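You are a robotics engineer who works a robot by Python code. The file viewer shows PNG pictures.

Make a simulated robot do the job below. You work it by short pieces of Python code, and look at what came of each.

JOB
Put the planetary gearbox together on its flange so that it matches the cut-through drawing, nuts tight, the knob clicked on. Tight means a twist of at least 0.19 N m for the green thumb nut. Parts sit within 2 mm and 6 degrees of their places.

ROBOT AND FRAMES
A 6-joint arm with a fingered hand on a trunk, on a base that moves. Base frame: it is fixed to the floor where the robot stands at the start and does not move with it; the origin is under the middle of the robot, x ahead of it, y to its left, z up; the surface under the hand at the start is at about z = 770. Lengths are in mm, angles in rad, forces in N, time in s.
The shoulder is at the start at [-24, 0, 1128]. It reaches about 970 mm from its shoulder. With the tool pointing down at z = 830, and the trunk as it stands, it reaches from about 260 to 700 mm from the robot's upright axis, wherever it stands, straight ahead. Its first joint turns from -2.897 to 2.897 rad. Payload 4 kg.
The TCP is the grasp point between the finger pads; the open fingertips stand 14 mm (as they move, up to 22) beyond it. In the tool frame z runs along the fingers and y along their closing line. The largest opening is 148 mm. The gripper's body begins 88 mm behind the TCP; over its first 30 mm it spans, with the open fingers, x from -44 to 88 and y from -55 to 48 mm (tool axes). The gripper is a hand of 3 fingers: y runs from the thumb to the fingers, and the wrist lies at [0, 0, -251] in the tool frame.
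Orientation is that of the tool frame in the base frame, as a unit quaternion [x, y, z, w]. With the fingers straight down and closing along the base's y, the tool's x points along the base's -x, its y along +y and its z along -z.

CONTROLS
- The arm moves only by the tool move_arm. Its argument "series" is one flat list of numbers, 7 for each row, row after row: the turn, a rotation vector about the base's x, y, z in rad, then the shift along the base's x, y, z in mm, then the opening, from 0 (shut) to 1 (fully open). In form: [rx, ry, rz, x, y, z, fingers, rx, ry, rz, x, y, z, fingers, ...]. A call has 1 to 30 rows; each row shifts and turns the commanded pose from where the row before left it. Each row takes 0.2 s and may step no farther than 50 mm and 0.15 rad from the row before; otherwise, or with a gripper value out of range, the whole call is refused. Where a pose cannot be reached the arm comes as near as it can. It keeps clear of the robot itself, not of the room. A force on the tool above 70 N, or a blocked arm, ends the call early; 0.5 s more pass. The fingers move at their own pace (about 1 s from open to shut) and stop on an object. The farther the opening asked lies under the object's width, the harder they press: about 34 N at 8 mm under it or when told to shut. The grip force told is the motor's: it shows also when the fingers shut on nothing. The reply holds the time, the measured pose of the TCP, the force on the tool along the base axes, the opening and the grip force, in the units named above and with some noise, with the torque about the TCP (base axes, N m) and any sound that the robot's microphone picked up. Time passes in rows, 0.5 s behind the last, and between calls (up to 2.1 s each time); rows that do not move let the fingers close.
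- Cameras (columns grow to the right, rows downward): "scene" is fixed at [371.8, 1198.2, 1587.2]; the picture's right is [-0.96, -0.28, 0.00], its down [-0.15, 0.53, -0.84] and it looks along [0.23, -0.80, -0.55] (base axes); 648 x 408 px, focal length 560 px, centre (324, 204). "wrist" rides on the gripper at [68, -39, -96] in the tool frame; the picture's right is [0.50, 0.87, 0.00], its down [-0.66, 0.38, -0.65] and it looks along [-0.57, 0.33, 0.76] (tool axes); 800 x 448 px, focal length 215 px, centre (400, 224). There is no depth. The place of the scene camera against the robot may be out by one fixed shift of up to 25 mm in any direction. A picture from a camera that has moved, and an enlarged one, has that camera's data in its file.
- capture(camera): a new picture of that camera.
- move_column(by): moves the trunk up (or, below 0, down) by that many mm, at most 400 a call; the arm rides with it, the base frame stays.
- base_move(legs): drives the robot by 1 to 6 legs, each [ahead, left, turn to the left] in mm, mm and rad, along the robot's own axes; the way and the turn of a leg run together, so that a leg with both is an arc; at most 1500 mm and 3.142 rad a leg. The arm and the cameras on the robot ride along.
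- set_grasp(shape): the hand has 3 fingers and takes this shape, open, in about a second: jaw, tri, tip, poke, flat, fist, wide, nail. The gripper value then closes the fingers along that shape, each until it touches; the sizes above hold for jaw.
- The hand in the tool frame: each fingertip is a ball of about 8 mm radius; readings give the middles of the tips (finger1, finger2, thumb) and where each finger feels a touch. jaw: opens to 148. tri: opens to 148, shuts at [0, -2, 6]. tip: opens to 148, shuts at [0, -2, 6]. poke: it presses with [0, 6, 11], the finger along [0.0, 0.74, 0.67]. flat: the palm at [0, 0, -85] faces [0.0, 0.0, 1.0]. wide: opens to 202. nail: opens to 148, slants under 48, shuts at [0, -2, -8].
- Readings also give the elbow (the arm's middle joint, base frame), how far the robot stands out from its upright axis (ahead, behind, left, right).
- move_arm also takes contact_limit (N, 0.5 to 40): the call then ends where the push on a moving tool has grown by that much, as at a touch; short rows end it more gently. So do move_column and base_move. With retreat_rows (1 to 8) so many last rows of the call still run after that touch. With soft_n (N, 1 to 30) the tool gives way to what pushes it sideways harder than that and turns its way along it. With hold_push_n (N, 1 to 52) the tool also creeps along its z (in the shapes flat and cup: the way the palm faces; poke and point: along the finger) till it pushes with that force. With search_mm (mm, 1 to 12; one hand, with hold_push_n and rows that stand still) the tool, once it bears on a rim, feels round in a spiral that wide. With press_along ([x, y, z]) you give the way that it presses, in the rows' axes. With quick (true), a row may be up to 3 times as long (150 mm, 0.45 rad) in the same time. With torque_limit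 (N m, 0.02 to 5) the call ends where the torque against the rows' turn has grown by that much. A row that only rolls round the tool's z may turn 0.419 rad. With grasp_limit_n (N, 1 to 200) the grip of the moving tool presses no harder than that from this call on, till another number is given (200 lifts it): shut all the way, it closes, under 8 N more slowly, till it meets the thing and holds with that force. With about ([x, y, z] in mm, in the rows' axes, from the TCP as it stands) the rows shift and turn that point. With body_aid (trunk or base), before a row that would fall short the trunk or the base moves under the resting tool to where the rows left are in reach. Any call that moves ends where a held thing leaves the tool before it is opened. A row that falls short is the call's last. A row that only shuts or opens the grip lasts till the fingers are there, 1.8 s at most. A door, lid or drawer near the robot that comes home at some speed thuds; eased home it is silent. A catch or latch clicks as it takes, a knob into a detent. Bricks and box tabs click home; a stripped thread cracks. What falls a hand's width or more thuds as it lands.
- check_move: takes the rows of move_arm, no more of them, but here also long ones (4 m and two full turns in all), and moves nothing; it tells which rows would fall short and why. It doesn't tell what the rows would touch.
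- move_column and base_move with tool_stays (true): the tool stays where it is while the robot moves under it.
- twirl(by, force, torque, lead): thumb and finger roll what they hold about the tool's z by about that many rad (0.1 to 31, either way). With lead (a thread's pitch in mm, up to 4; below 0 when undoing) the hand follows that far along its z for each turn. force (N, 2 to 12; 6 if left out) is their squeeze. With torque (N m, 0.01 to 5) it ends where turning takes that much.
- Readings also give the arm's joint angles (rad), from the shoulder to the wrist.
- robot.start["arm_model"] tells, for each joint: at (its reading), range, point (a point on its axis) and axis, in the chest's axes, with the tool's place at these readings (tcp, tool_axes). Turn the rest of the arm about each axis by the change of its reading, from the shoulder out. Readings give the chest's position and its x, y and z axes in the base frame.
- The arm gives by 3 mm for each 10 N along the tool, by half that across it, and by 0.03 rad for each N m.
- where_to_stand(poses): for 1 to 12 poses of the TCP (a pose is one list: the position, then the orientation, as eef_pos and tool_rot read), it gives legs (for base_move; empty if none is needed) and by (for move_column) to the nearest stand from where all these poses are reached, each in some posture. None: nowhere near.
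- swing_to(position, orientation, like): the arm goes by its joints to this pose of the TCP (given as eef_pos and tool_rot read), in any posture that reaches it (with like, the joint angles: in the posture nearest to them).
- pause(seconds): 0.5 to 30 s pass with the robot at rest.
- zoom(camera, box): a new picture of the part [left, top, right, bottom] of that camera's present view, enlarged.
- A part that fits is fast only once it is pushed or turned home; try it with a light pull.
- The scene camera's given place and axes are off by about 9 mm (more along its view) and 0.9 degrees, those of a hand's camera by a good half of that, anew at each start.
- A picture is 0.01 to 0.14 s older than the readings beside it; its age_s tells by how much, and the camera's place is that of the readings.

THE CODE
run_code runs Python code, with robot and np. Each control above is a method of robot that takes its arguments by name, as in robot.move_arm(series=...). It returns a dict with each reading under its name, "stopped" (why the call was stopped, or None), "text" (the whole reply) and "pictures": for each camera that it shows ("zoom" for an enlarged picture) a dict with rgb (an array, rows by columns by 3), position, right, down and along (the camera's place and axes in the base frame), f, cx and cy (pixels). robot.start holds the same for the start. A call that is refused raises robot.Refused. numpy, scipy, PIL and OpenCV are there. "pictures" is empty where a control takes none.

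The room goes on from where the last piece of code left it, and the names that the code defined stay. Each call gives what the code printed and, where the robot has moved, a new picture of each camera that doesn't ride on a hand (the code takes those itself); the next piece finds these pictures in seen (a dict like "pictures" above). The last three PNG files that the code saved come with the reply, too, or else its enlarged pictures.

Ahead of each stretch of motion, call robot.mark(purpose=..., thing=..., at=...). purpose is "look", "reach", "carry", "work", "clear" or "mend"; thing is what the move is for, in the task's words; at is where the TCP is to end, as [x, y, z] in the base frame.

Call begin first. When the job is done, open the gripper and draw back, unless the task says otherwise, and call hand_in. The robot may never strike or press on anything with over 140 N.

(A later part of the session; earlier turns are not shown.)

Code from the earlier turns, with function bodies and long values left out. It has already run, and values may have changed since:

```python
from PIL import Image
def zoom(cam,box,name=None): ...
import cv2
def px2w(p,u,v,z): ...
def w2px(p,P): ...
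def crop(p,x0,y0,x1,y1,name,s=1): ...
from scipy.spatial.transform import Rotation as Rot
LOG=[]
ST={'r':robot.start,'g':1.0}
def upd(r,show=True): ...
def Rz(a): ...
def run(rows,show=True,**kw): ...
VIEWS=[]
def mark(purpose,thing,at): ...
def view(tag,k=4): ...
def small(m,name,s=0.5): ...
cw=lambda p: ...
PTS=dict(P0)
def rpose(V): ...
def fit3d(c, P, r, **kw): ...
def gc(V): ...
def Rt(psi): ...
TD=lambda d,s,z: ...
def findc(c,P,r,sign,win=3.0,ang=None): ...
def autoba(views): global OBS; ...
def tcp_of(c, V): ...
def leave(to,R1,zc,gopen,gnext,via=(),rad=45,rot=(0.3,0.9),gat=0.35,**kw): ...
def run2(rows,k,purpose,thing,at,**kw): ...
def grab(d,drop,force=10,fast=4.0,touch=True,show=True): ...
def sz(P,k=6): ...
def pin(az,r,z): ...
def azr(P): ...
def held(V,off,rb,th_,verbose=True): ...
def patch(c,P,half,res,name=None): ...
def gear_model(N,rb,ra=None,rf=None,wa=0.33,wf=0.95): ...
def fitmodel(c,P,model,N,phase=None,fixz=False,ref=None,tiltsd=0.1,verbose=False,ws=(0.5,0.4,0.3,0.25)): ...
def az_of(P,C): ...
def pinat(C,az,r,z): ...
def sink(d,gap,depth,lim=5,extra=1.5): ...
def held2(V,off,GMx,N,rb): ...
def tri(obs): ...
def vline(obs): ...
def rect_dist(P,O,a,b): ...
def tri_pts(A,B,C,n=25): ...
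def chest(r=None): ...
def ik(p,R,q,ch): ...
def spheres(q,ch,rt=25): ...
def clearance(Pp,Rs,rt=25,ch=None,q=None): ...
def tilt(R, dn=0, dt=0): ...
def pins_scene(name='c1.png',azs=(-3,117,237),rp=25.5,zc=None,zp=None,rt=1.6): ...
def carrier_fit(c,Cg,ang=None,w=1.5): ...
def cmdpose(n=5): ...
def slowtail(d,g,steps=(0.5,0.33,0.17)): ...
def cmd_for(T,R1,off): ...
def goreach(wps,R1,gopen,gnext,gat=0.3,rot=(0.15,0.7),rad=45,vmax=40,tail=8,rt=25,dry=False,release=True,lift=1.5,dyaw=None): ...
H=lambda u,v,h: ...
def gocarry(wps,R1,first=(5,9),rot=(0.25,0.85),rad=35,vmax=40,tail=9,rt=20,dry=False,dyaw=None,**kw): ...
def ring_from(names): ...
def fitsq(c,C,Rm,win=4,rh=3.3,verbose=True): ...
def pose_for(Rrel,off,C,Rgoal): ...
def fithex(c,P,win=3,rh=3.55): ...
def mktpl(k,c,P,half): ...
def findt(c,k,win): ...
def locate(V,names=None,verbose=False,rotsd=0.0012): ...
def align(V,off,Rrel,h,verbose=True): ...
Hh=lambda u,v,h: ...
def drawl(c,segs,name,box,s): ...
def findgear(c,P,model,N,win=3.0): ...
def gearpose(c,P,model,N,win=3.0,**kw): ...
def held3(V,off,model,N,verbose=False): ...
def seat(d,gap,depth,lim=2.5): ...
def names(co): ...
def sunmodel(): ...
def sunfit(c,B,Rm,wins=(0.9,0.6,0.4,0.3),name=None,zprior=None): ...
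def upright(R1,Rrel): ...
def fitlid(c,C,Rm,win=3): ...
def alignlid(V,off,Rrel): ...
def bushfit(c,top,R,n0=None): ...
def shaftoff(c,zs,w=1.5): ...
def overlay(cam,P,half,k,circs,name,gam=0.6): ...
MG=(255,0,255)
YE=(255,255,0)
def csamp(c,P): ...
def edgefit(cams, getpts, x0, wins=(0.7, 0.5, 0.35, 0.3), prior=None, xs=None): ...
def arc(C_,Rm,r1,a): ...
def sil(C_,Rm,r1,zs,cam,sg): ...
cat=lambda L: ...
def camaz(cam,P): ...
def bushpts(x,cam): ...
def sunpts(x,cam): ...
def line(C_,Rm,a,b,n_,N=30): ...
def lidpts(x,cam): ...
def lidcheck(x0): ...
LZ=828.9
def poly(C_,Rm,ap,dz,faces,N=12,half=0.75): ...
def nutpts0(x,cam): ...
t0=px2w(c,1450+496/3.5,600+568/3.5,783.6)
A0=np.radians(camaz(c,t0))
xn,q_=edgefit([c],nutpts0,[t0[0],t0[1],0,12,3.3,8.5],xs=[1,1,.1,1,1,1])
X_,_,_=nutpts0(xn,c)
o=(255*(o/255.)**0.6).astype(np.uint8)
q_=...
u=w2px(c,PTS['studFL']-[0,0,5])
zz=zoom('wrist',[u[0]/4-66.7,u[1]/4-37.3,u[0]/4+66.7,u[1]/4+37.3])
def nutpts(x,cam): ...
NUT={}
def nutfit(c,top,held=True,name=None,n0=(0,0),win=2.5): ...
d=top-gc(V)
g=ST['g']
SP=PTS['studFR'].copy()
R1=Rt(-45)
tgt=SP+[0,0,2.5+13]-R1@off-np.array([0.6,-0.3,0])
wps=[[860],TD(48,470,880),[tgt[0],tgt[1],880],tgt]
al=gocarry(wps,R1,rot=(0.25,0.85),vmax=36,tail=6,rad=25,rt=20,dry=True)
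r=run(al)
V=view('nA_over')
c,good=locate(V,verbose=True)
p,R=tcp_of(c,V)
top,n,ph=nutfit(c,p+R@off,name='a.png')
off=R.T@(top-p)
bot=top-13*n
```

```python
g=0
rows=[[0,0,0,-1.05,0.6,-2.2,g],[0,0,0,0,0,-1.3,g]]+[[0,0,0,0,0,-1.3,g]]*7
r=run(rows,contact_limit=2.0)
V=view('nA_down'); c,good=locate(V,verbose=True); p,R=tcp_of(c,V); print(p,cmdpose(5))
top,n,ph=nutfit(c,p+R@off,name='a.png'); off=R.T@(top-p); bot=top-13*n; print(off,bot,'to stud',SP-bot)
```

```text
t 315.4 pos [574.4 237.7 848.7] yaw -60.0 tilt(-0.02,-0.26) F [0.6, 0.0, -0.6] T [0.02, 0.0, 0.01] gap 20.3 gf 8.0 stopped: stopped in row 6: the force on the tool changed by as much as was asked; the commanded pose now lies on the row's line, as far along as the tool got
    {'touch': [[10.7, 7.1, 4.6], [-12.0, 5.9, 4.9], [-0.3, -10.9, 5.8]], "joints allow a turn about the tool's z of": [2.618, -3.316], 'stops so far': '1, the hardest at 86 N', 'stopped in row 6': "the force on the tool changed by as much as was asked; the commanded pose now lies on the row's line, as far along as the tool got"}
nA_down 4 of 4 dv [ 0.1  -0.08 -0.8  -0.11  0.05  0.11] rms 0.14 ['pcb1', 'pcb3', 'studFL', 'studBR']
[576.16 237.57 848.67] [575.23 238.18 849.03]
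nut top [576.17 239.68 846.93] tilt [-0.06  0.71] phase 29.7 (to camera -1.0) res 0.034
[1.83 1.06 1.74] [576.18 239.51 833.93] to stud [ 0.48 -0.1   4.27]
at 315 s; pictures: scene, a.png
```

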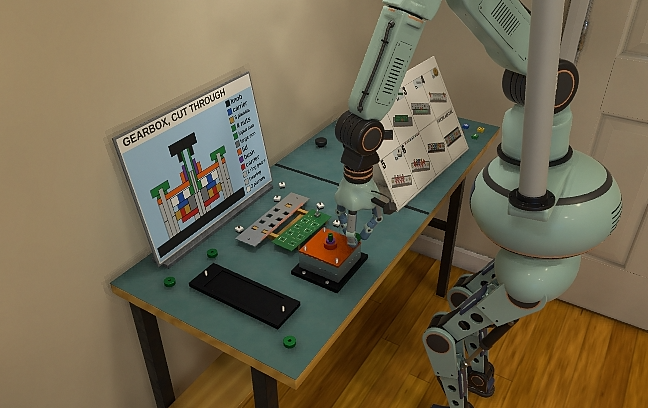

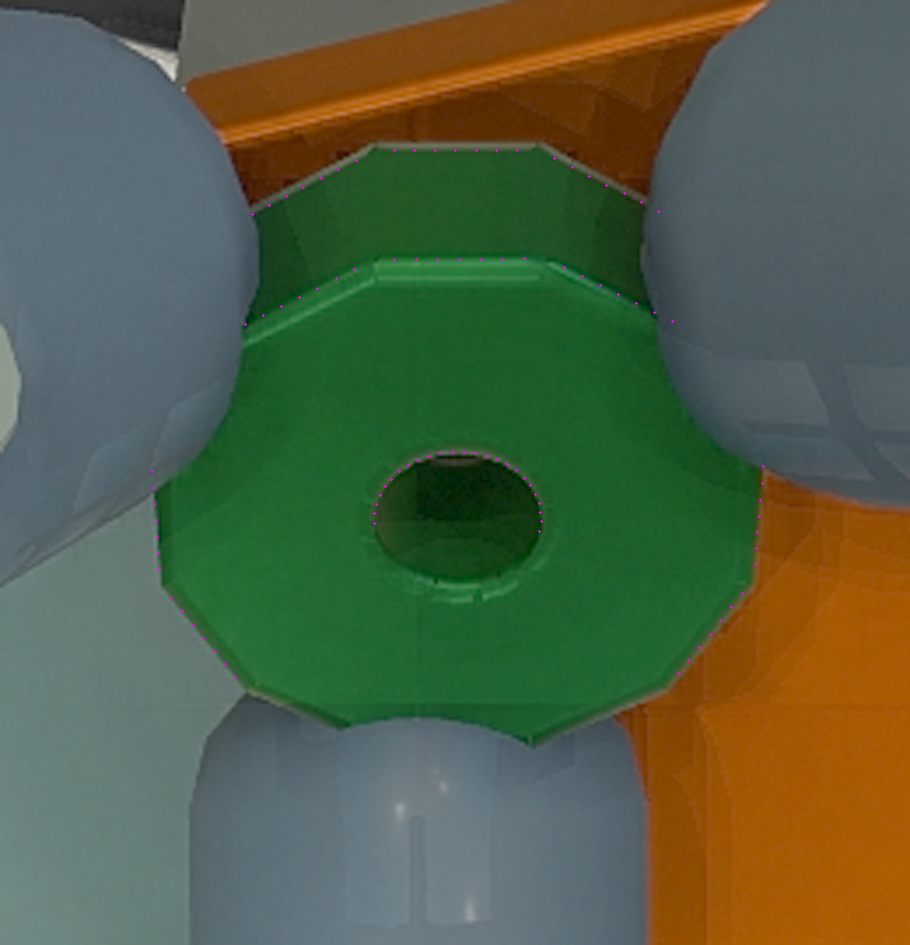

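```python
mark('work','thumb nut 1',[575.5,238,843.7])
r=upd(robot.twirl(by=6.3,force=8,torque=0.27,lead=1.0)); print(r['text'])
V=view('nA_t1'); small(V,'b.png',0.5); c,good=locate(V,verbose=True); p,R=tcp_of(c,V); print(p)
top,n,ph=nutfit(c,np.r_[SP[:2],846],name='a.png'); print(R.T@(top-p),top[2]-13-LZ)
```

```text
t 342.6 pos [575.9 238.5 847. ] yaw -61.1 tilt(-0.17,-0.30) F [-1.0, -0.7, -0.4] T [0.01, 0.0, -0.01] gap 27.7 gf 0.1 stopped: None
    {'mean force': [0.22, 0.08, -0.33], 'stops so far': '1, the hardest at 86 N', 'fingers rolled': 6.301, 'strokes': 4}
time: 342.6
eef_pos: [575.9, 238.5, 847.0]
tool_rot: [0.508, 0.861, -0.003, 0.0]
contact_force: [-1.0, -0.7, -0.4]
mean force: [0.22, 0.08, -0.33]
wrist_torque: [0.01, 0.0, -0.01]
finger_gap: 27.7
grasp_force: 0.1
shape: tip
fingertips: [[19.7, 10.8, 5.6], [-18.5, 10.8, 5.9], [0.3, -21.4, 5.9]]
joint angles: [-0.979, 0.607, 0.0, 2.03, -0.251, 0.449, 0.426]
elbow: [459.6, 99.8, 1390.7]
trunk travel left (down, up): [-278.0, 39.0]
robot x, y, heading: [263.5, -57.6, -0.275]
stands out: [285.0, 276.0, 432.0, 260.0]
chest position: [212.0, -40.0, 1132.1]
chest axes: [[0.9548, -0.2677, -0.1294], [0.2699, 0.9629, 0.0], [0.1246, -0.0349, 0.9916]]
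stops so far: 1, the hardest at 86 N
fingers rolled: 6.301
strokes: 4
nA_t1 4 of 4 dv [-0.19 -0.25  0.21  1.34 -0.66 -0.54] rms 0.07 ['pcb1', 'pcb3', 'studFL', 'studBR']
[577.08 238.78 847.16]
nut top [575.38 240.2  847.01] tilt [ 1.75 -0.29] phase 0.9 (to camera 2.6) res 0.057
[ 2.07 -0.8   0.15] 5.114904707887604
at 343 s; pictures: scene, b.png, a.png
```

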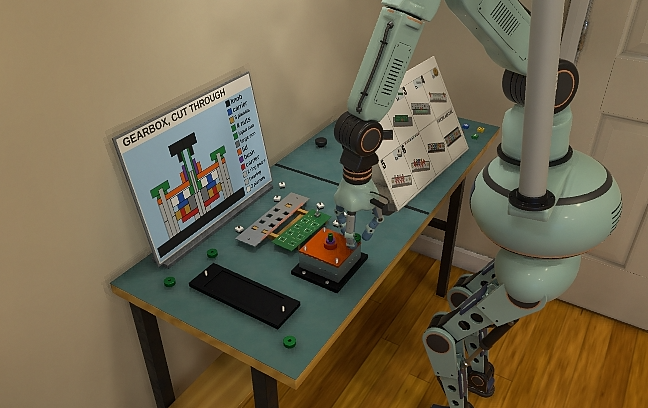

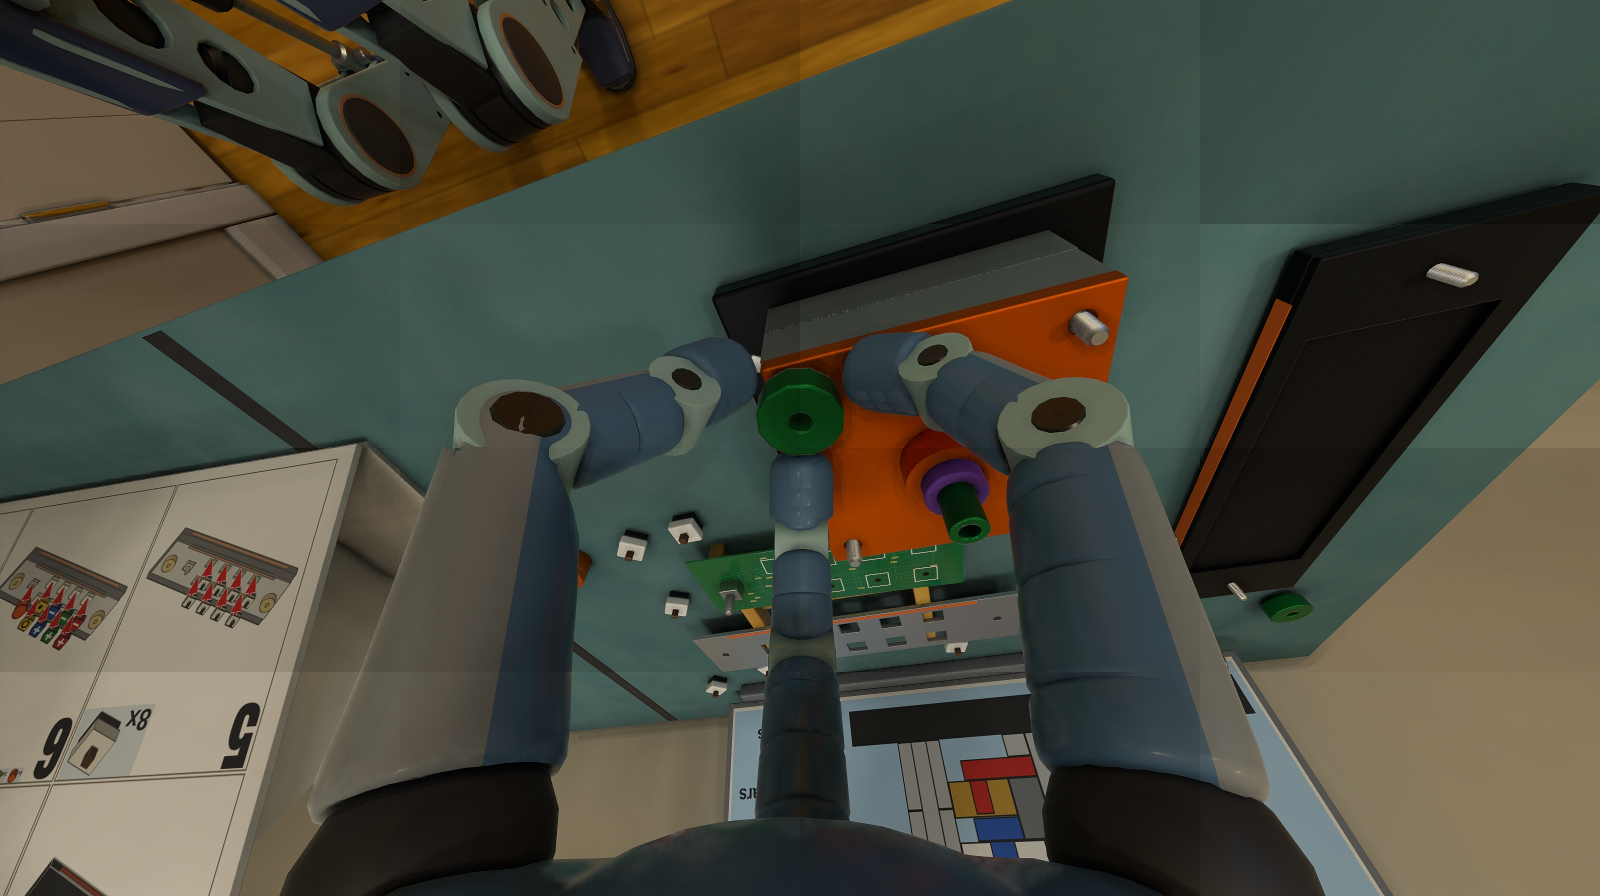

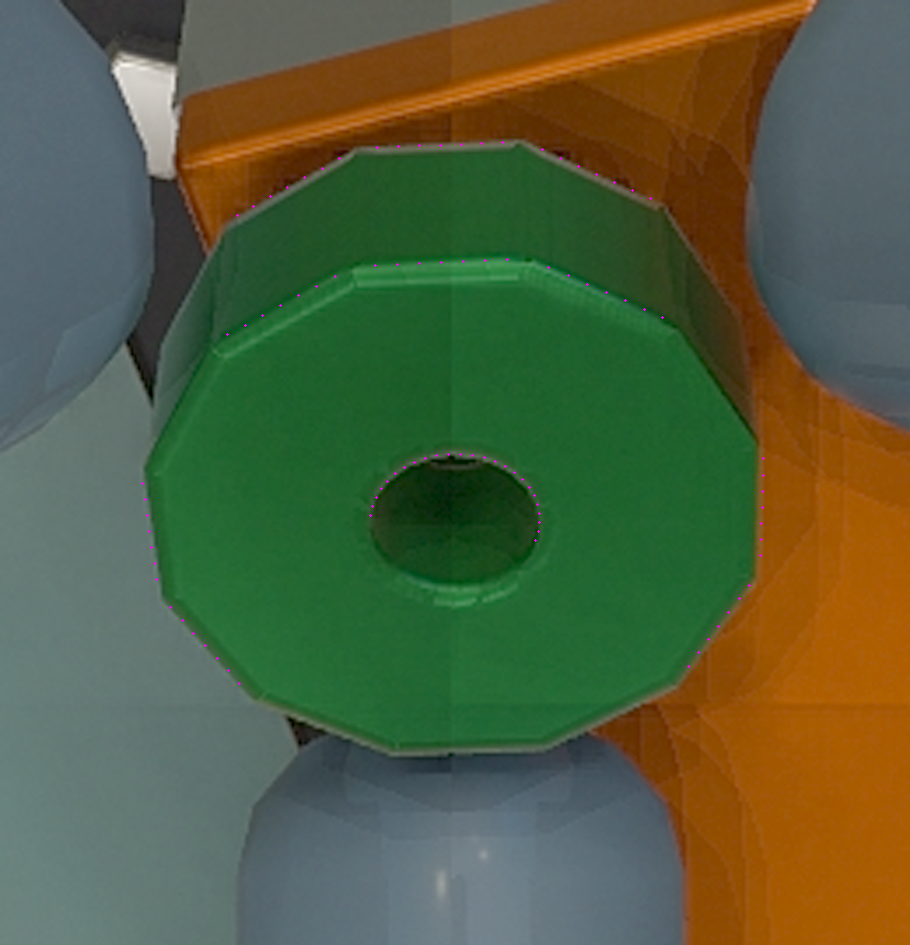

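```python
def nutz(c,SP,z0,held=False):
    A=np.radians(camaz(c,SP)); best=None
    NUT['faces']=[0,3,4,8,9,-1,1]; NUT['near']=[-1,0,1]
    f=None
    for zz in np.arange(z0-3,z0+3.1,0.75):
      for dph in (-10,0,10):
        NUT['A']=A; NUT['ph']=A+np.radians(dph)
        x,q_=edgefit([c],lambda x,cam:nutpts(np.r_[SP[:2],x[0],0,0,x[1]],cam),[zz,NUT['ph']],xs=[1,.1],wins=(0.4,0.3))
        X_,N_,_=nutpts(np.r_[SP[:2],x[0],0,0,x[1]],c); sc=np.mean(np.minimum(np.linalg.norm(np.log(csamp(c,X_+0.25*N_)+20)-np.log(csamp(c,X_-0.25*N_)+20),axis=1),0.5))
        if best is None or sc>best[0]: best=(sc,x,q_)
    print('nut top z %.2f (%.2f over its seat)'%(best[1][0],best[1][0]-13-LZ),'phase %.1f'%(np.degrees(best[1][1])%30),'score %.2f'%best[0],best[2]); return best[1]
nutz(c,SP,845.5)
cc,_=locate([v for v in VIEWS if v['tag']=='nA_down'][-1]); nutz(cc,SP,846.5)
z=sz(np.r_[SP[:2],860],6)
o=cv2.resize(z['rgb'],None,fx=2,fy=2,interpolation=cv2.INTER_CUBIC); o=(255*(o/255.)**0.7).astype(np.uint8)
ax0=p+R@[1.1,0.15,0]; e=R@[0,-1,0]
for rr_ in (20,30,40,50,60):
    for hh in range(-10,45,5):
        u=w2px(z,ax0+e*rr_+[0,0,hh])*2; cv2.circle(o,(int(u[0]),int(u[1])),2,MG if hh==15 else YE,-1)
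Image.fromarray(o).save('a.png')
```

```text
nut top z 844.96 (3.06 over its seat) phase 0.1 score 0.49 0.06
nut top z 846.01 (4.11 over its seat) phase 29.6 score 0.48 0.058
at 343 s; pictures: a.png
```

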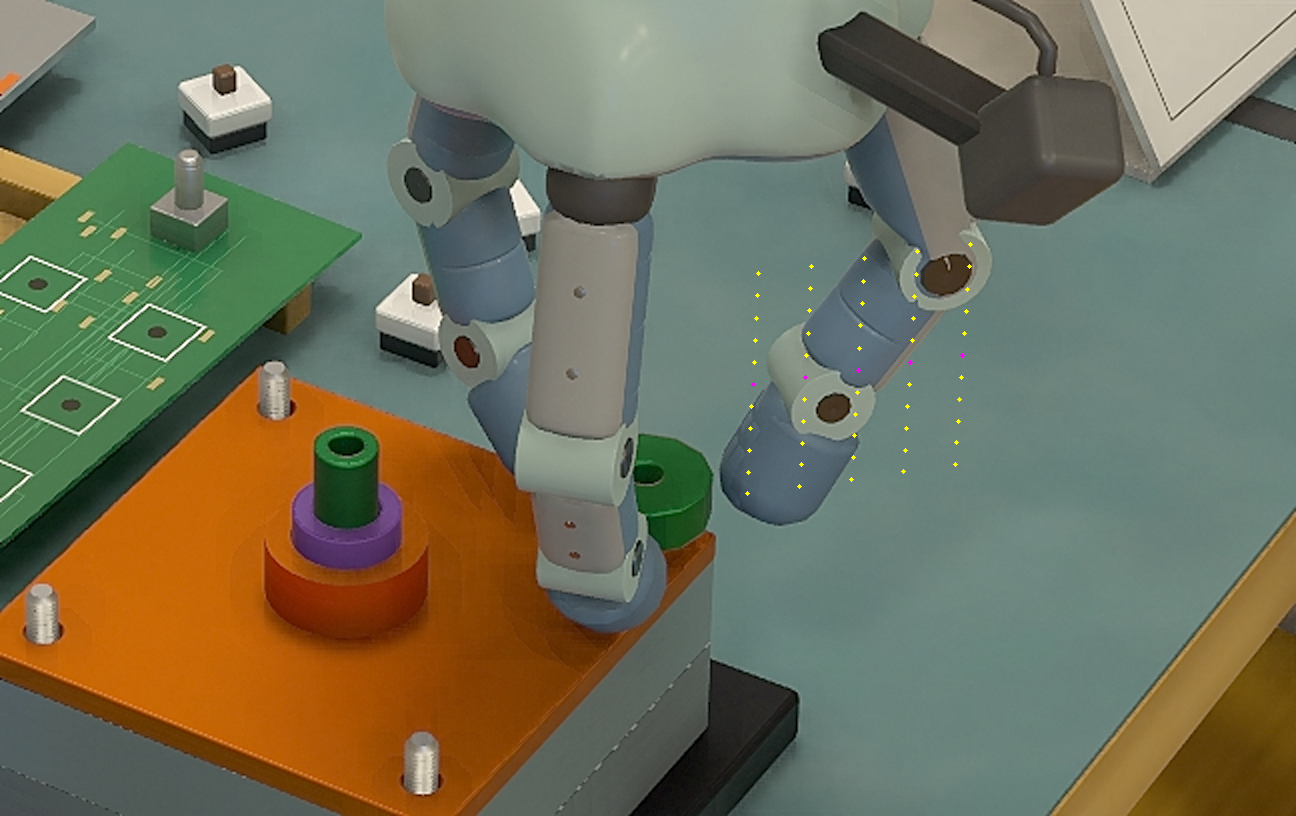

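```python
def rollrows(a,g,dz=0,wmax=0.41,ramp=True):
    # a>0: clockwise seen from above (about the tool's z)
    for n_ in range(1,80):
        w=np.minimum(1,np.minimum((np.arange(n_)+0.9)/2.0,(n_-np.arange(n_)-0.1)/2.0)) if ramp else np.ones(n_); w=w/w.sum()
        if abs(a)*w.max()<=wmax: break
    return [[0,0,-a*x,0,0,dz*x,g] for x in w]
q7=lambda:ST['r']['joint angles'][6]
GO=30/148
def backstroke(to=-2.8,dz=0):
    rows=rollrows(to-q7(),GO,dz)
    if ST['r']['grasp_force']>1: rows=[[0,0,0,0,0,0,GO]]+rows
    return run(rows)
def fwdstroke(a,force=7,tl=0.12,wmax=0.41):
    r=run([[0,0,0,0,0,0,0]],grasp_limit_n=force,show=False)
    if r['grasp_force']<0.5*force: r=run([[0,0,0,0,0,0,0]],show=False)
    print('gap',r['finger_gap'],'gf',r['grasp_force'],'F',r.get('mean force')); a0=q7()
    r=run(rollrows(a,0,-a/(2*np.pi),wmax),torque_limit=tl); print('turned %.2f'%(q7()-a0)); return r
try:
    r=backstroke(-2.8,dz=0.3); print(q7())
except robot.Refused as e: print('refused',e)
```

```text
t 345.0 pos [575.6 238.8 846.4] yaw 123.8 tilt(0.26,0.25) F [0.0, -0.1, 0.5] T [0.01, 0.04, 0.03] gap 27.7 gf 0.0 stopped: None
    {"joints allow a turn about the tool's z of": [5.76, -0.175], 'stops so far': '1, the hardest at 86 N'}
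-2.796
at 345 s; pictures: scene
```

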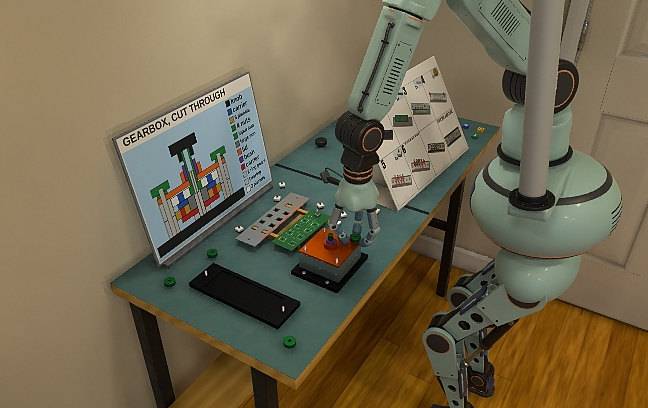

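```python
r=fwdstroke(5.6); print(r['fingertips'])
V=view('nA_t2'); c,good=locate(V,verbose=True); p,R=tcp_of(c,V); print(p)
x=nutz(c,SP,844); print(R.T@(np.r_[SP[:2],x[0]]-p)); crop(V,1300,550,1900,1050,'a.png',1.5)
```

```text
gap 19.7 gf 6.9 F [0.24, -0.21, -0.11]
t 349.5 pos [576.2 239.3 846.1] yaw 162.8 tilt(-0.03,0.58) F [0.1, -0.4, 0.7] T [0.02, -0.04, 0.04] gap 20.2 gf 4.9 stopped: None
    {'touch': [[10.9, 5.6, 6.3], [-11.3, 6.3, 6.2], [-0.6, -11.0, 5.7]], "joints allow a turn about the tool's z of": [0.175, -5.76], 'stops so far': '1, the hardest at 86 N'}
turned 5.58
[[15.6, 9.0, 5.9], [-17.1, 8.6, 5.6], [0.0, -16.8, 5.9]]
nA_t2 2 of 2 dv [-0.   -0.   -0.64 -0.09  0.34  0.77] rms 0.06 ['studFL', 'studBR']
[576.24 240.09 846.17]
nut top z 844.37 (2.47 over its seat) phase 12.0 score 0.48 0.062
[0.62 0.53 1.79]
at 349 s; pictures: scene, a.png
```

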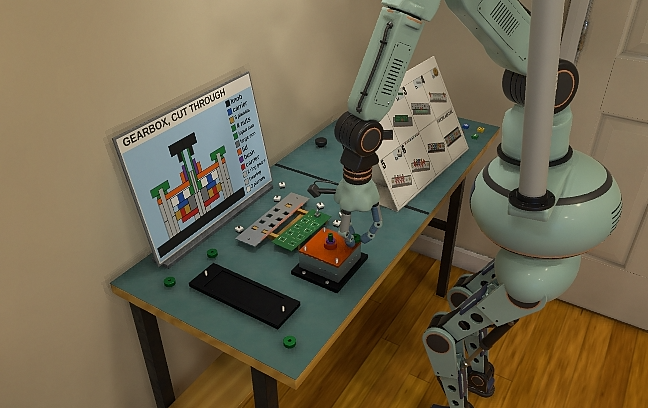

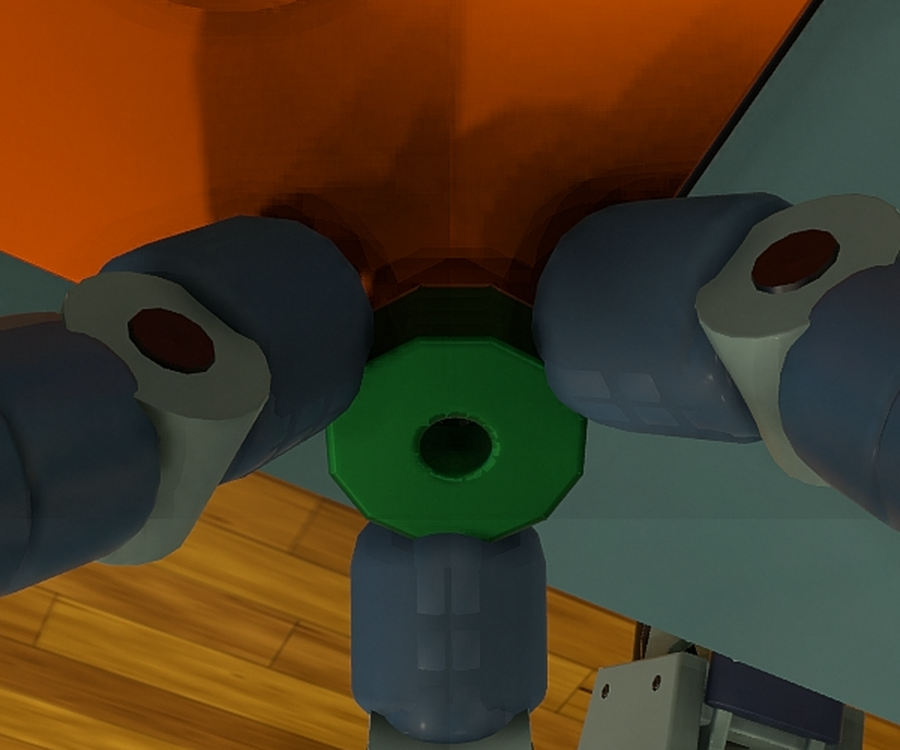

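```python
for i in range(2):
    r=backstroke(-2.8,dz=0.35)
    r=fwdstroke(5.6)
    if r['stopped']: break
V=view('nA_t3'); c,good=locate(V,verbose=True); p,R=tcp_of(c,V); print(p)
x=nutz(c,SP,842.5); print(R.T@(np.r_[SP[:2],x[0]]-p)); crop(V,1300,550,1900,1050,'a.png',1.5)
```

```text
t 353.7 pos [577.  239.8 846.6] yaw 123.0 tilt(0.22,0.40) F [0.6, -0.3, -0.1] T [0.0, 0.01, 0.02] gap 28.3 gf 0.0 stopped: None
    {"joints allow a turn about the tool's z of": [5.76, -0.175], 'stops so far': '1, the hardest at 86 N'}
gap 19.8 gf 4.8 F [-0.01, -0.45, 0.15]
t 358.5 pos [576.6 238.6 845.1] yaw 161.8 tilt(-0.17,0.38) F [-0.6, 0.6, -0.8] T [-0.02, 0.01, 0.0] gap 20.0 gf 4.6 stopped: None
    {'touch': [[11.1, 6.0, 4.7], [-12.5, 6.6, 6.3], [1.0, -11.8, 6.0]], "joints allow a turn about the tool's z of": [0.175, -5.76], 'stops so far': '1, the hardest at 86 N'}
turned 5.59
t 362.7 pos [576.  239.8 844.2] yaw 123.5 tilt(0.16,0.05) F [0.2, 0.6, 0.0] T [-0.01, -0.05, -0.02] gap 29.7 gf 0.1 stopped: None
    {"joints allow a turn about the tool's z of": [5.76, -0.175], 'stops so far': '1, the hardest at 86 N'}
gap 20.1 gf 5.4 F [0.2, -0.11, 0.09]
t 367.0 pos [575.  239.  842.6] yaw 162.3 tilt(-0.19,0.26) F [-0.4, -0.7, 0.8] T [0.0, -0.04, 0.02] gap 18.8 gf 5.8 stopped: None
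    {'touch': [[11.4, 6.6, 7.7], [-11.5, 5.7, 4.5], [-0.6, -11.9, 5.7]], "joints allow a turn about the tool's z of": [0.175, -5.76], 'stops so far': '1, the hardest at 86 N'}
turned 5.58
nA_t3 2 of 2 dv [0.26 0.03 1.11 0.7  1.36 0.44] rms 0.10 ['studFL', 'studBR']
[576.17 239.38 843.4 ]
nut top z 842.70 (0.80 over its seat) phase 12.0 score 0.42 0.08
[ 0.47 -0.18  0.7 ]
at 367 s; pictures: scene, a.png
```

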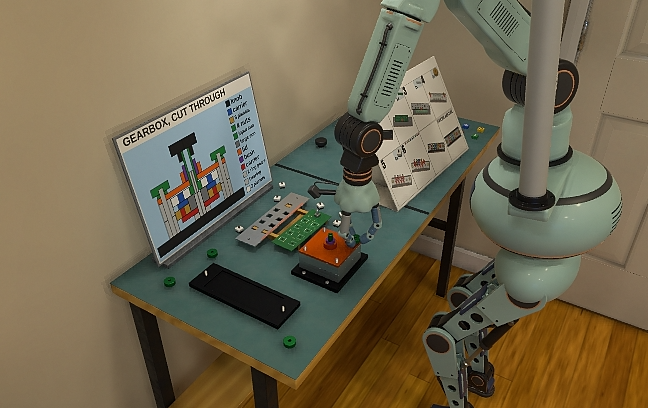

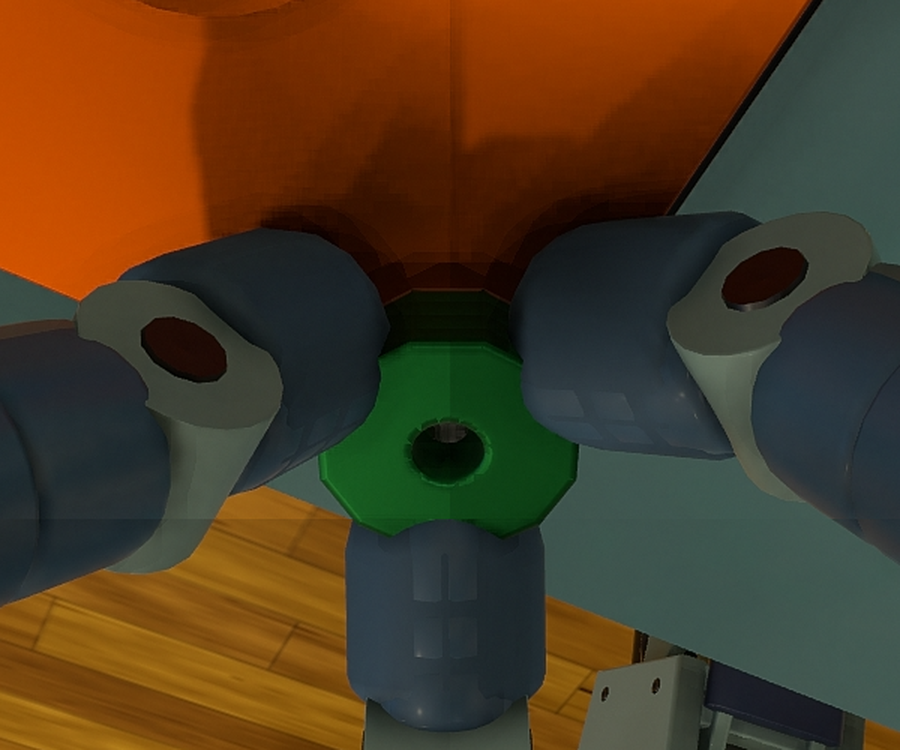

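```python
rr_=robot.capture(camera='wrist'); print(rr_['text']); print({k:v for k,v in rr_.items() if k not in('pictures','text')})
print(LOG[-1]['fingertips'])
vv=[v for v in VIEWS if v['tag']=='nA_t2'][-1]
Image.fromarray(np.hstack([cv2.resize(x['rgb'][600:1000,1400:1800],None,fx=2,fy=2) for x in (vv,V)])).save('a.png')
```

```text
taken
{'stopped': None, 'taken': ''}
[[13.0, 7.9, 4.9], [-14.0, 6.1, 5.2], [0.2, -15.2, 4.7]]
at 367 s; pictures: a.png
```

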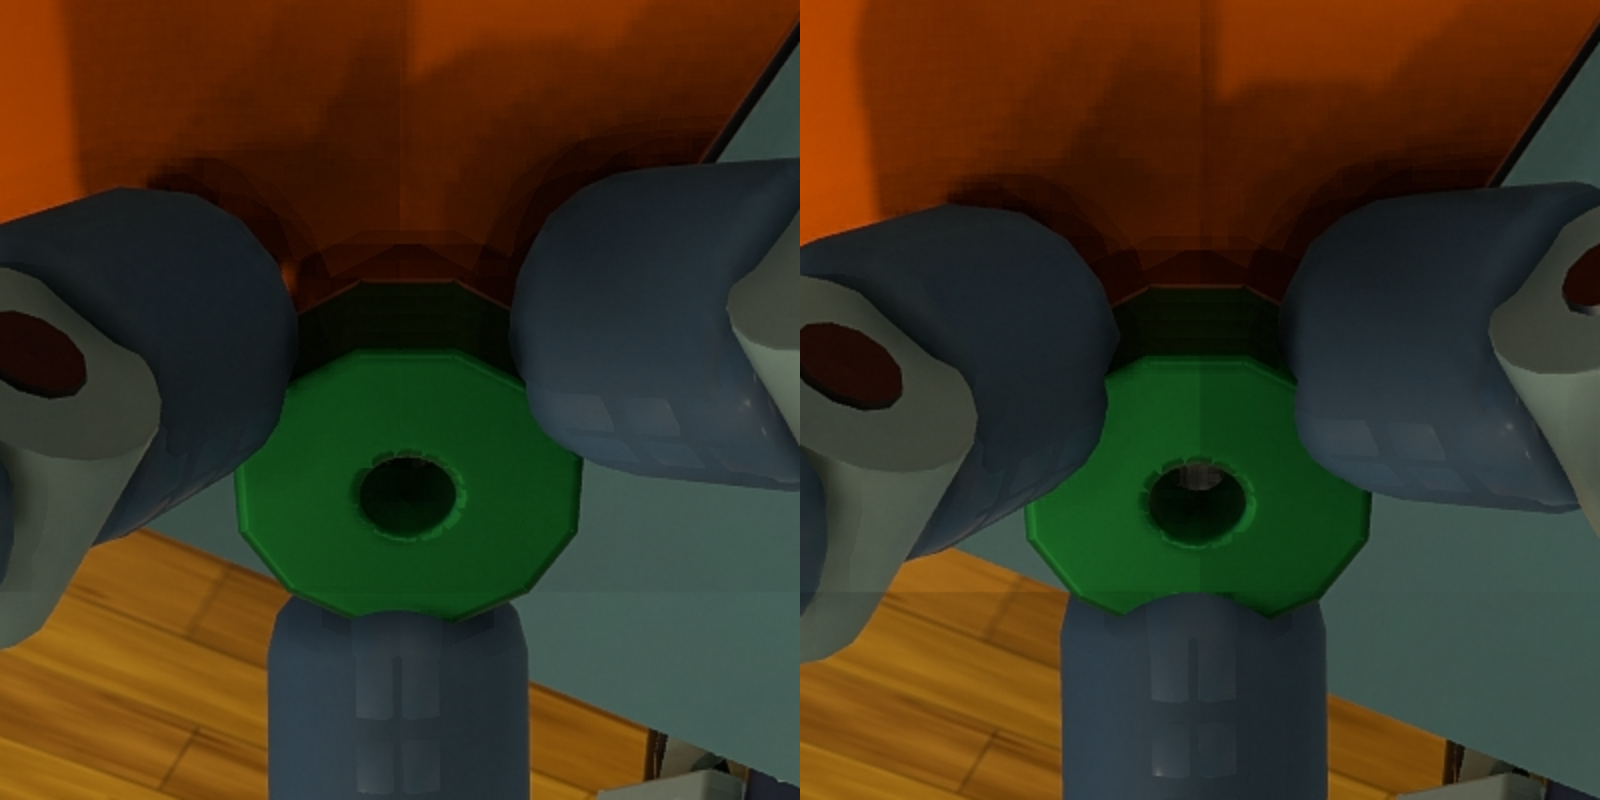

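```python
r=run([[0,0,0,0,0,0,GO]]); print(r['fingertips'])
rows=[[0,0,0,0.3,0,1.7,GO]]+rollrows(-2.8-q7(),GO)
r=run(rows)
r=fwdstroke(5.0,force=9,tl=0.1,wmax=0.25); print(r['fingertips'])
V=view('nA_t4'); c,good=locate(V,verbose=True); p,R=tcp_of(c,V); print(p)
x=nutz(c,SP,842); print(R.T@(np.r_[SP[:2],x[0]]-p)); crop(V,1300,550,1900,1050,'a.png',1.5)
```

```text
t 368.0 pos [575.1 238.9 842.6] yaw 162.5 tilt(-0.19,0.26) F [-0.4, 0.6, 0.8] T [0.01, 0.01, -0.01] gap 28.3 gf 0.1 stopped: None
    {'mean force': [-0.31, -0.19, 0.7], "joints allow a turn about the tool's z of": [0.175, -5.76], 'stops so far': '1, the hardest at 86 N'}
[[16.6, 9.1, 4.9], [-18.4, 9.8, 4.5], [0.3, -21.4, 5.2]]
t 371.6 pos [575.5 239.9 844.1] yaw 123.4 tilt(0.16,0.30) F [-1.2, 0.0, -0.3] T [0.01, 0.0, 0.01] gap 28.7 gf 0.0 stopped: None
    {"joints allow a turn about the tool's z of": [5.76, -0.175], 'stops so far': '1, the hardest at 86 N'}
gap 19.1 gf 9.4 F [-0.05, -0.11, 0.29]
t 377.6 pos [577.4 240.  845.4] yaw -162.2 tilt(-0.39,0.29) F [1.3, -0.6, -0.1] T [0.01, 0.03, 0.13] gap 17.2 gf 8.9 stopped: stopped in row 22: the torque grew by the amount asked; the commanded pose is now the measured one
    {'touch': [[10.2, 3.7, 3.7], [-10.1, 7.5, 6.1], [-0.9, -12.1, 5.3]], "joints allow a turn about the tool's z of": [0.698, -5.061], 'stops so far': '1, the hardest at 86 N', 'stopped in row 22': 'the torque grew by the amount asked; the commanded pose is now the measured one'}
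turned 4.96
[[14.1, 4.8, 4.2], [-11.5, 9.8, 5.5], [0.1, -14.9, 4.9]]
nA_t4 7 of 8 dv [ 1.28 -1.42 -0.61  1.04 -0.05  0.08] rms 0.22 ['pcb3', 'pcb4', 'pcb5', 'pcb7', 'panelR', 'studFL', 'studBR']
[577.24 239.68 845.06]
nut top z 841.83 (-0.07 over its seat) phase 7.8 score 0.35 0.061
[-0.61  0.09  3.23]
at 378 s; pictures: scene, a.png
```

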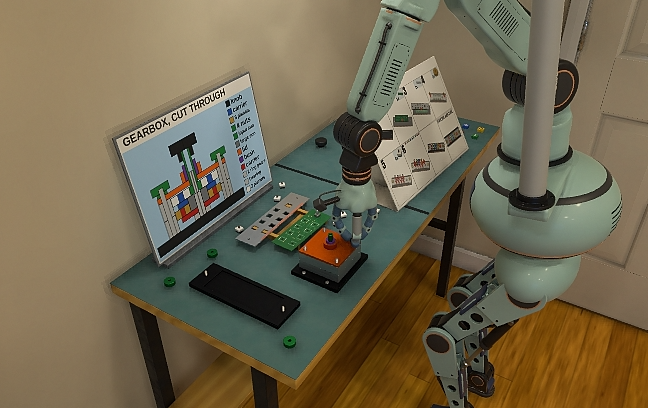

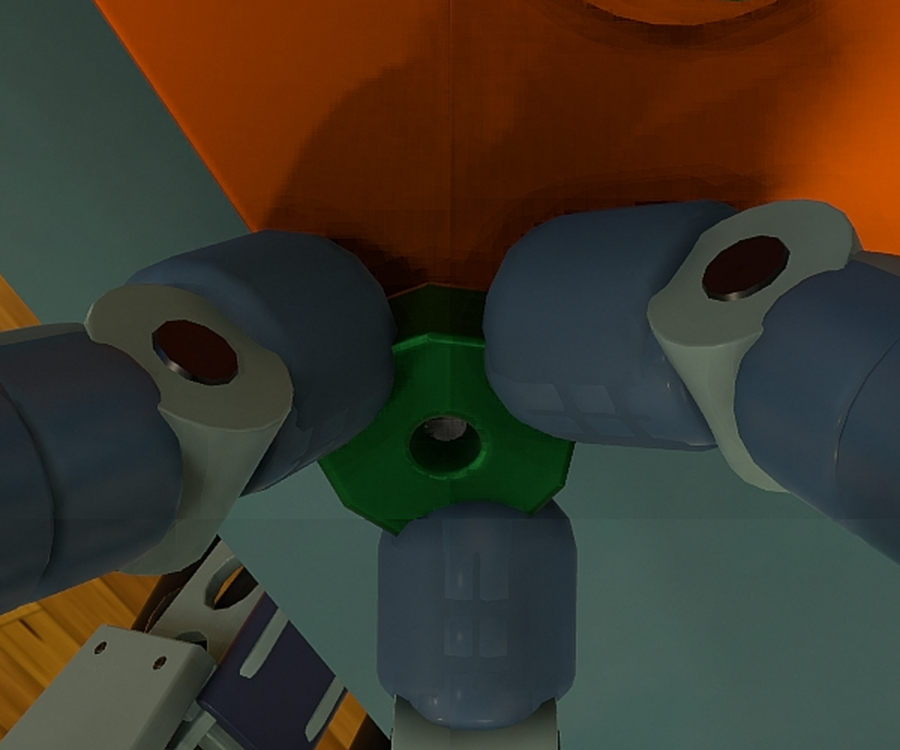

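```python
a0=q7()
r=run([[0,0,0,0,0,0,0]]+[[0,0,-0.05,0,0,0,0]]*12,grasp_limit_n=16,torque_limit=0.13); print(r['fingertips'],'turned %.2f'%(q7()-a0))
rp=upd(robot.pause(seconds=0.5)); print(rp['text'][:400])
V=view('nA_t5'); c,good=locate(V,verbose=True); p,R=tcp_of(c,V); print(p)
x=nutz(c,SP,842); print(R.T@(np.r_[SP[:2],x[0]]-p)); crop(V,1300,550,1900,1050,'a.png',1.5)
```

```text
t 381.4 pos [576.  240.4 851. ] yaw 163.4 tilt(0.00,0.81) F [-1.1, 0.3, 16.3] T [0.06, -0.02, 0.16] gap 16.1 gf 15.7 stopped: None
    {'touch': [[9.4, 10.2, 10.7], None, [-0.2, -10.2, 9.1]], "joints allow a turn about the tool's z of": [0.175, -5.76], 'stops so far': '1, the hardest at 86 N'}
[[10.5, 13.6, 5.3], [-8.1, -5.1, 0.5], [0.5, -9.9, 3.2]] turned 0.60
t 381.9 pos [576.2 240.7 850.9] yaw 163.3 tilt(-0.06,0.36) F [-0.1, 0.0, 16.1] T [0.04, -0.07, 0.17] gap 16.1 gf 15.4 stopped: None
    {'mean force': [-0.84, 0.82, 15.66], 'touch': [[9.0, 10.7, 11.2], None, [0.6, -10.1, 8.1]], 'stops so far': '1, the hardest at 86 N'}
time: 381.9
eef_pos: [576.2, 240.7, 850.9]
tool_rot: [0.989, -0.145, -0.001, -0.003]
contact_force: [-0.1, 0.0, 16.1]
mean force: [-0.84, 0.82, 15.66]
wrist_torque: [0.04, -0.07, 0.17]
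finger_gap: 16.1
grasp_force: 15.4
shape: tip
fingertips: [[10.5, 13.6, 5.3], [-7.9, -5.1, -1.0], [0.5, -9.9, 3.2]]
touch: [[9.0, 10.7, 11.2], -, [0.6, -10.1, 8.1]]
joint angles: [-0.979, 0.597, 0.0, 2.033, -0.239, 
nA_t5 2 of 2 dv [-0.17 -0.16 -0.94  0.71 -0.32 -0.94] rms 0.09 ['studFL', 'studBR']
[576.59 240.97 851.56]
nut top z 841.67 (-0.23 over its seat) phase 4.4 score 0.27 0.091
[0.55 1.54 9.87]
at 382 s; pictures: scene, a.png
```

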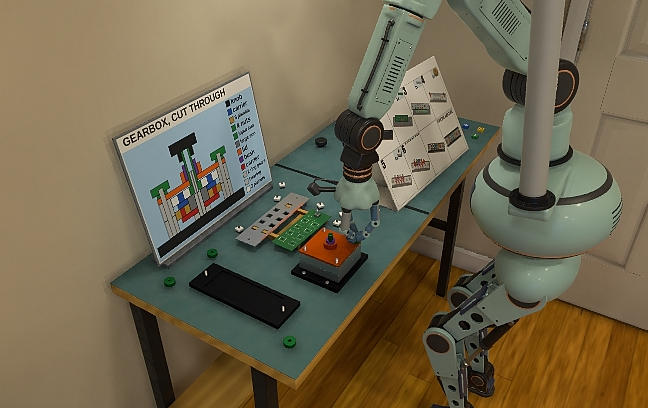

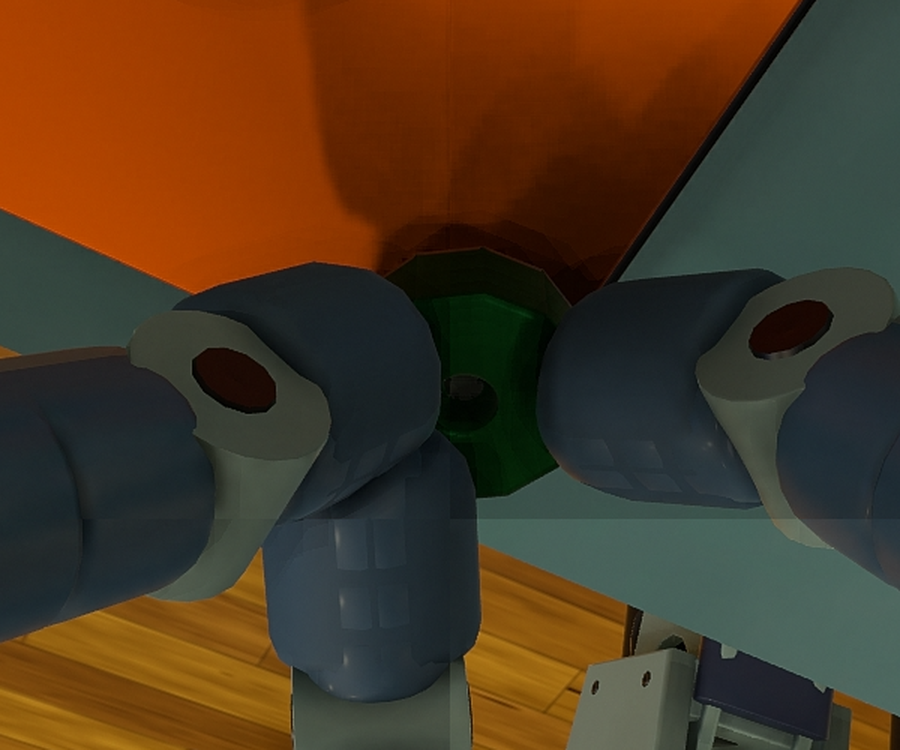

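```python
print(cmdpose(5))
mark('mend','thumb nut 1',[576,239.5,843.6])
r=run([[0,0,0,0,0,0,GO]]); print(r['fingertips'])
r=run(rollrows(0.4-q7(),GO))
V=view('nA_t6'); c,good=locate(V,verbose=True); p,R=tcp_of(c,V); print(p,cmdpose(5))
x=nutz(c,SP,842); print(R.T@(np.r_[SP[:2],x[0]]-p)); crop(V,1300,550,1900,1050,'a.png',1.5)
```

```text
[576.08 239.83 844.9 ]
t 384.0 pos [578.1 240.7 851.5] yaw 163.3 tilt(-0.06,0.36) F [-0.7, 0.9, 0.8] T [0.02, -0.01, -0.01] gap 31.4 gf 0.0 stopped: None
    {'mean force': [0.92, -0.08, 1.47], "joints allow a turn about the tool's z of": [0.175, -5.76], 'stops so far': '1, the hardest at 86 N'}
[[20.3, 11.9, 6.1], [-22.1, 13.9, 6.3], [-0.1, -23.1, 6.0]]
t 385.9 pos [576.4 240.1 845.4] yaw -60.3 tilt(-0.12,-0.20) F [0.4, 0.1, 1.2] T [-0.02, 0.02, 0.01] gap 29.6 gf 0.0 stopped: None
    {"joints allow a turn about the tool's z of": [2.618, -3.316], 'stops so far': '1, the hardest at 86 N'}
nA_t6 4 of 4 dv [-0.51 -0.76  0.15  1.79 -0.78 -0.94] rms 0.14 ['pcb1', 'pcb3', 'studFL', 'studBR']
[577.52 238.99 845.79] [576.45 239.71 844.63]
nut top z 841.82 (-0.08 over its seat) phase 19.4 score 0.49 0.054
[ 0.81 -0.52  3.97]
at 386 s; pictures: scene, a.png
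```

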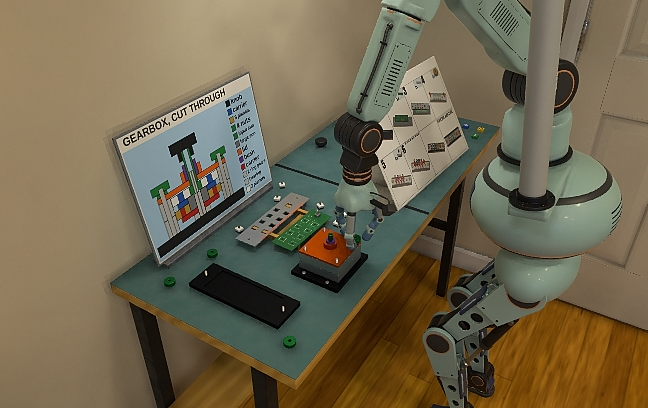

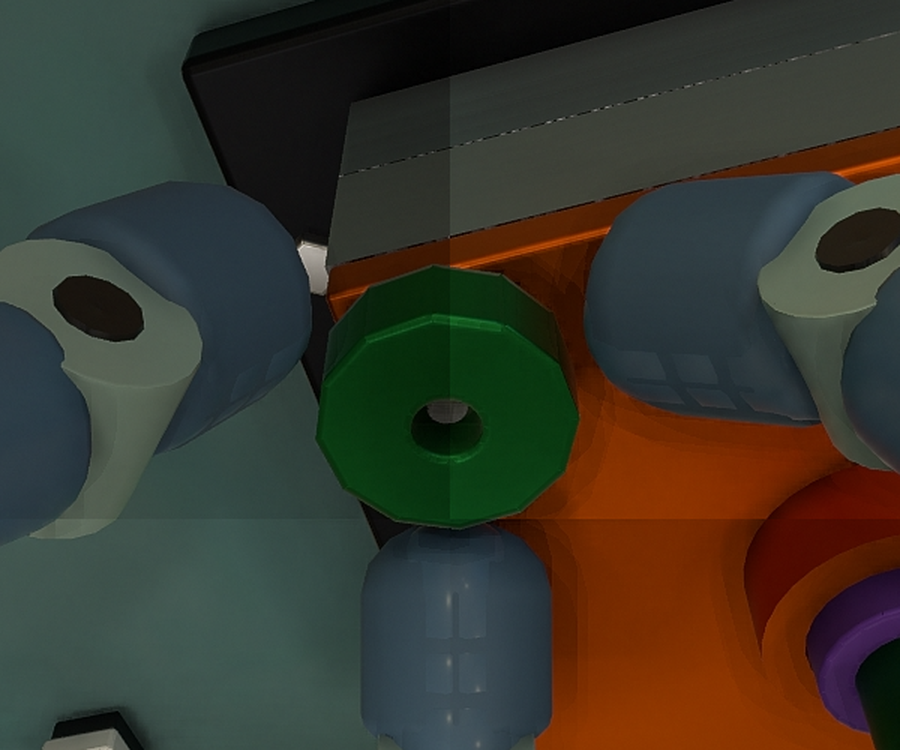

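```python
mark('work','thumb nut 1',[576,239.3,843.4])
r=run([[0,0,np.radians(-10),-0.4,-0.5,-2.0,GO]])
r=upd(robot.twirl(by=1.5,force=12,torque=0.25,lead=1.0)); print(r['text'][-400:])
V=view('nA_t7'); c,good=locate(V,verbose=True); p,R=tcp_of(c,V); print(p,cmdpose(5))
x=nutz(c,SP,842); print(R.T@(np.r_[SP[:2],x[0]]-p)); crop(V,1300,550,1900,1050,'a.png',1.5)
```

```text
Traceback (most recent call last):
  File "code197", line 2, in <module>
    r=run([[0,0,np.radians(-10),-0.4,-0.5,-2.0,GO]])
  File "code10", line 48, in run
    r=robot.move_arm(series=[float(x) for x in ch.ravel()],**kw); ST['g']=float(ch[-1,6]); upd(r,show)
Refused: row 1 steps farther than a row can; nothing moved
at 386 s; pictures: scene
```

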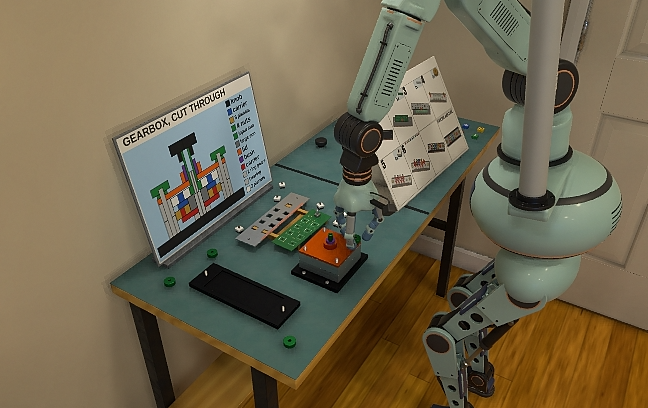

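```python
r=run([[0,0,np.radians(-5),-0.2,-0.25,-1.0,GO]]*2)
r=upd(robot.twirl(by=1.5,force=12,torque=0.25,lead=1.0)); print(r['text'][-400:])
V=view('nA_t7'); c,good=locate(V,verbose=True); p,R=tcp_of(c,V); print(p,cmdpose(5))
x=nutz(c,SP,842); print(R.T@(np.r_[SP[:2],x[0]]-p)); crop(V,1300,550,1900,1050,'a.png',1.5)
```

```text
t 386.9 pos [577.  239.5 843.1] yaw -70.5 tilt(0.03,-0.16) F [0.6, -1.0, 2.7] T [0.0, -0.08, 0.0] gap 30.6 gf 0.0 stopped: None
    {"joints allow a turn about the tool's z of": [2.443, -3.491], 'stops so far': '1, the hardest at 86 N'}
t 396.5 pos [566.5 245.3 844.1] yaw -156.3 tilt(-0.27,-0.41) F [0.9, 1.6, 0.2] T [0.02, 0.02, 0.02] gap 22.3 gf 0.0 stopped: None
    {'mean force': [0.8, 1.46, -0.28], 'touch': [[17.8, 5.2, 5.0], None, None], 'stops so far': '1, the hardest at 86 N', 'fingers rolled': 1.501, 'strokes': 2}
3, 0.0, 2.039, -0.264, 0.443, 2.128]
elbow: [458.6, 103.9, 1390.8]
trunk travel left (down, up): [-277.0, 39.0]
robot x, y, heading: [263.5, -57.6, -0.275]
stands out: [274.0, 276.0, 476.0, 260.0]
chest position: [212.0, -39.8, 1132.1]
chest axes: [[0.9548, -0.2677, -0.1294], [0.2699, 0.9629, -0.0002], [0.1246, -0.0348, 0.9916]]
stops so far: 1, the hardest at 86 N
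fingers rolled: 1.501
strokes: 2
nA_t7 8 of 9 dv [ 0.32 -1.53  0.11  1.05  0.26 -1.07] rms 0.21 ['pcb3', 'pcb4', 'pcb5', 'pcb7', 'panelR', 'studFL', 'studFR', 'studBR']
[566.57 245.24 844.77] [566.18 244.9  844.85]
nut top z 841.69 (-0.21 over its seat) phase 15.0 score 0.37 0.078
[6.94 9.35 3.09]
at 397 s; pictures: scene, a.png
```

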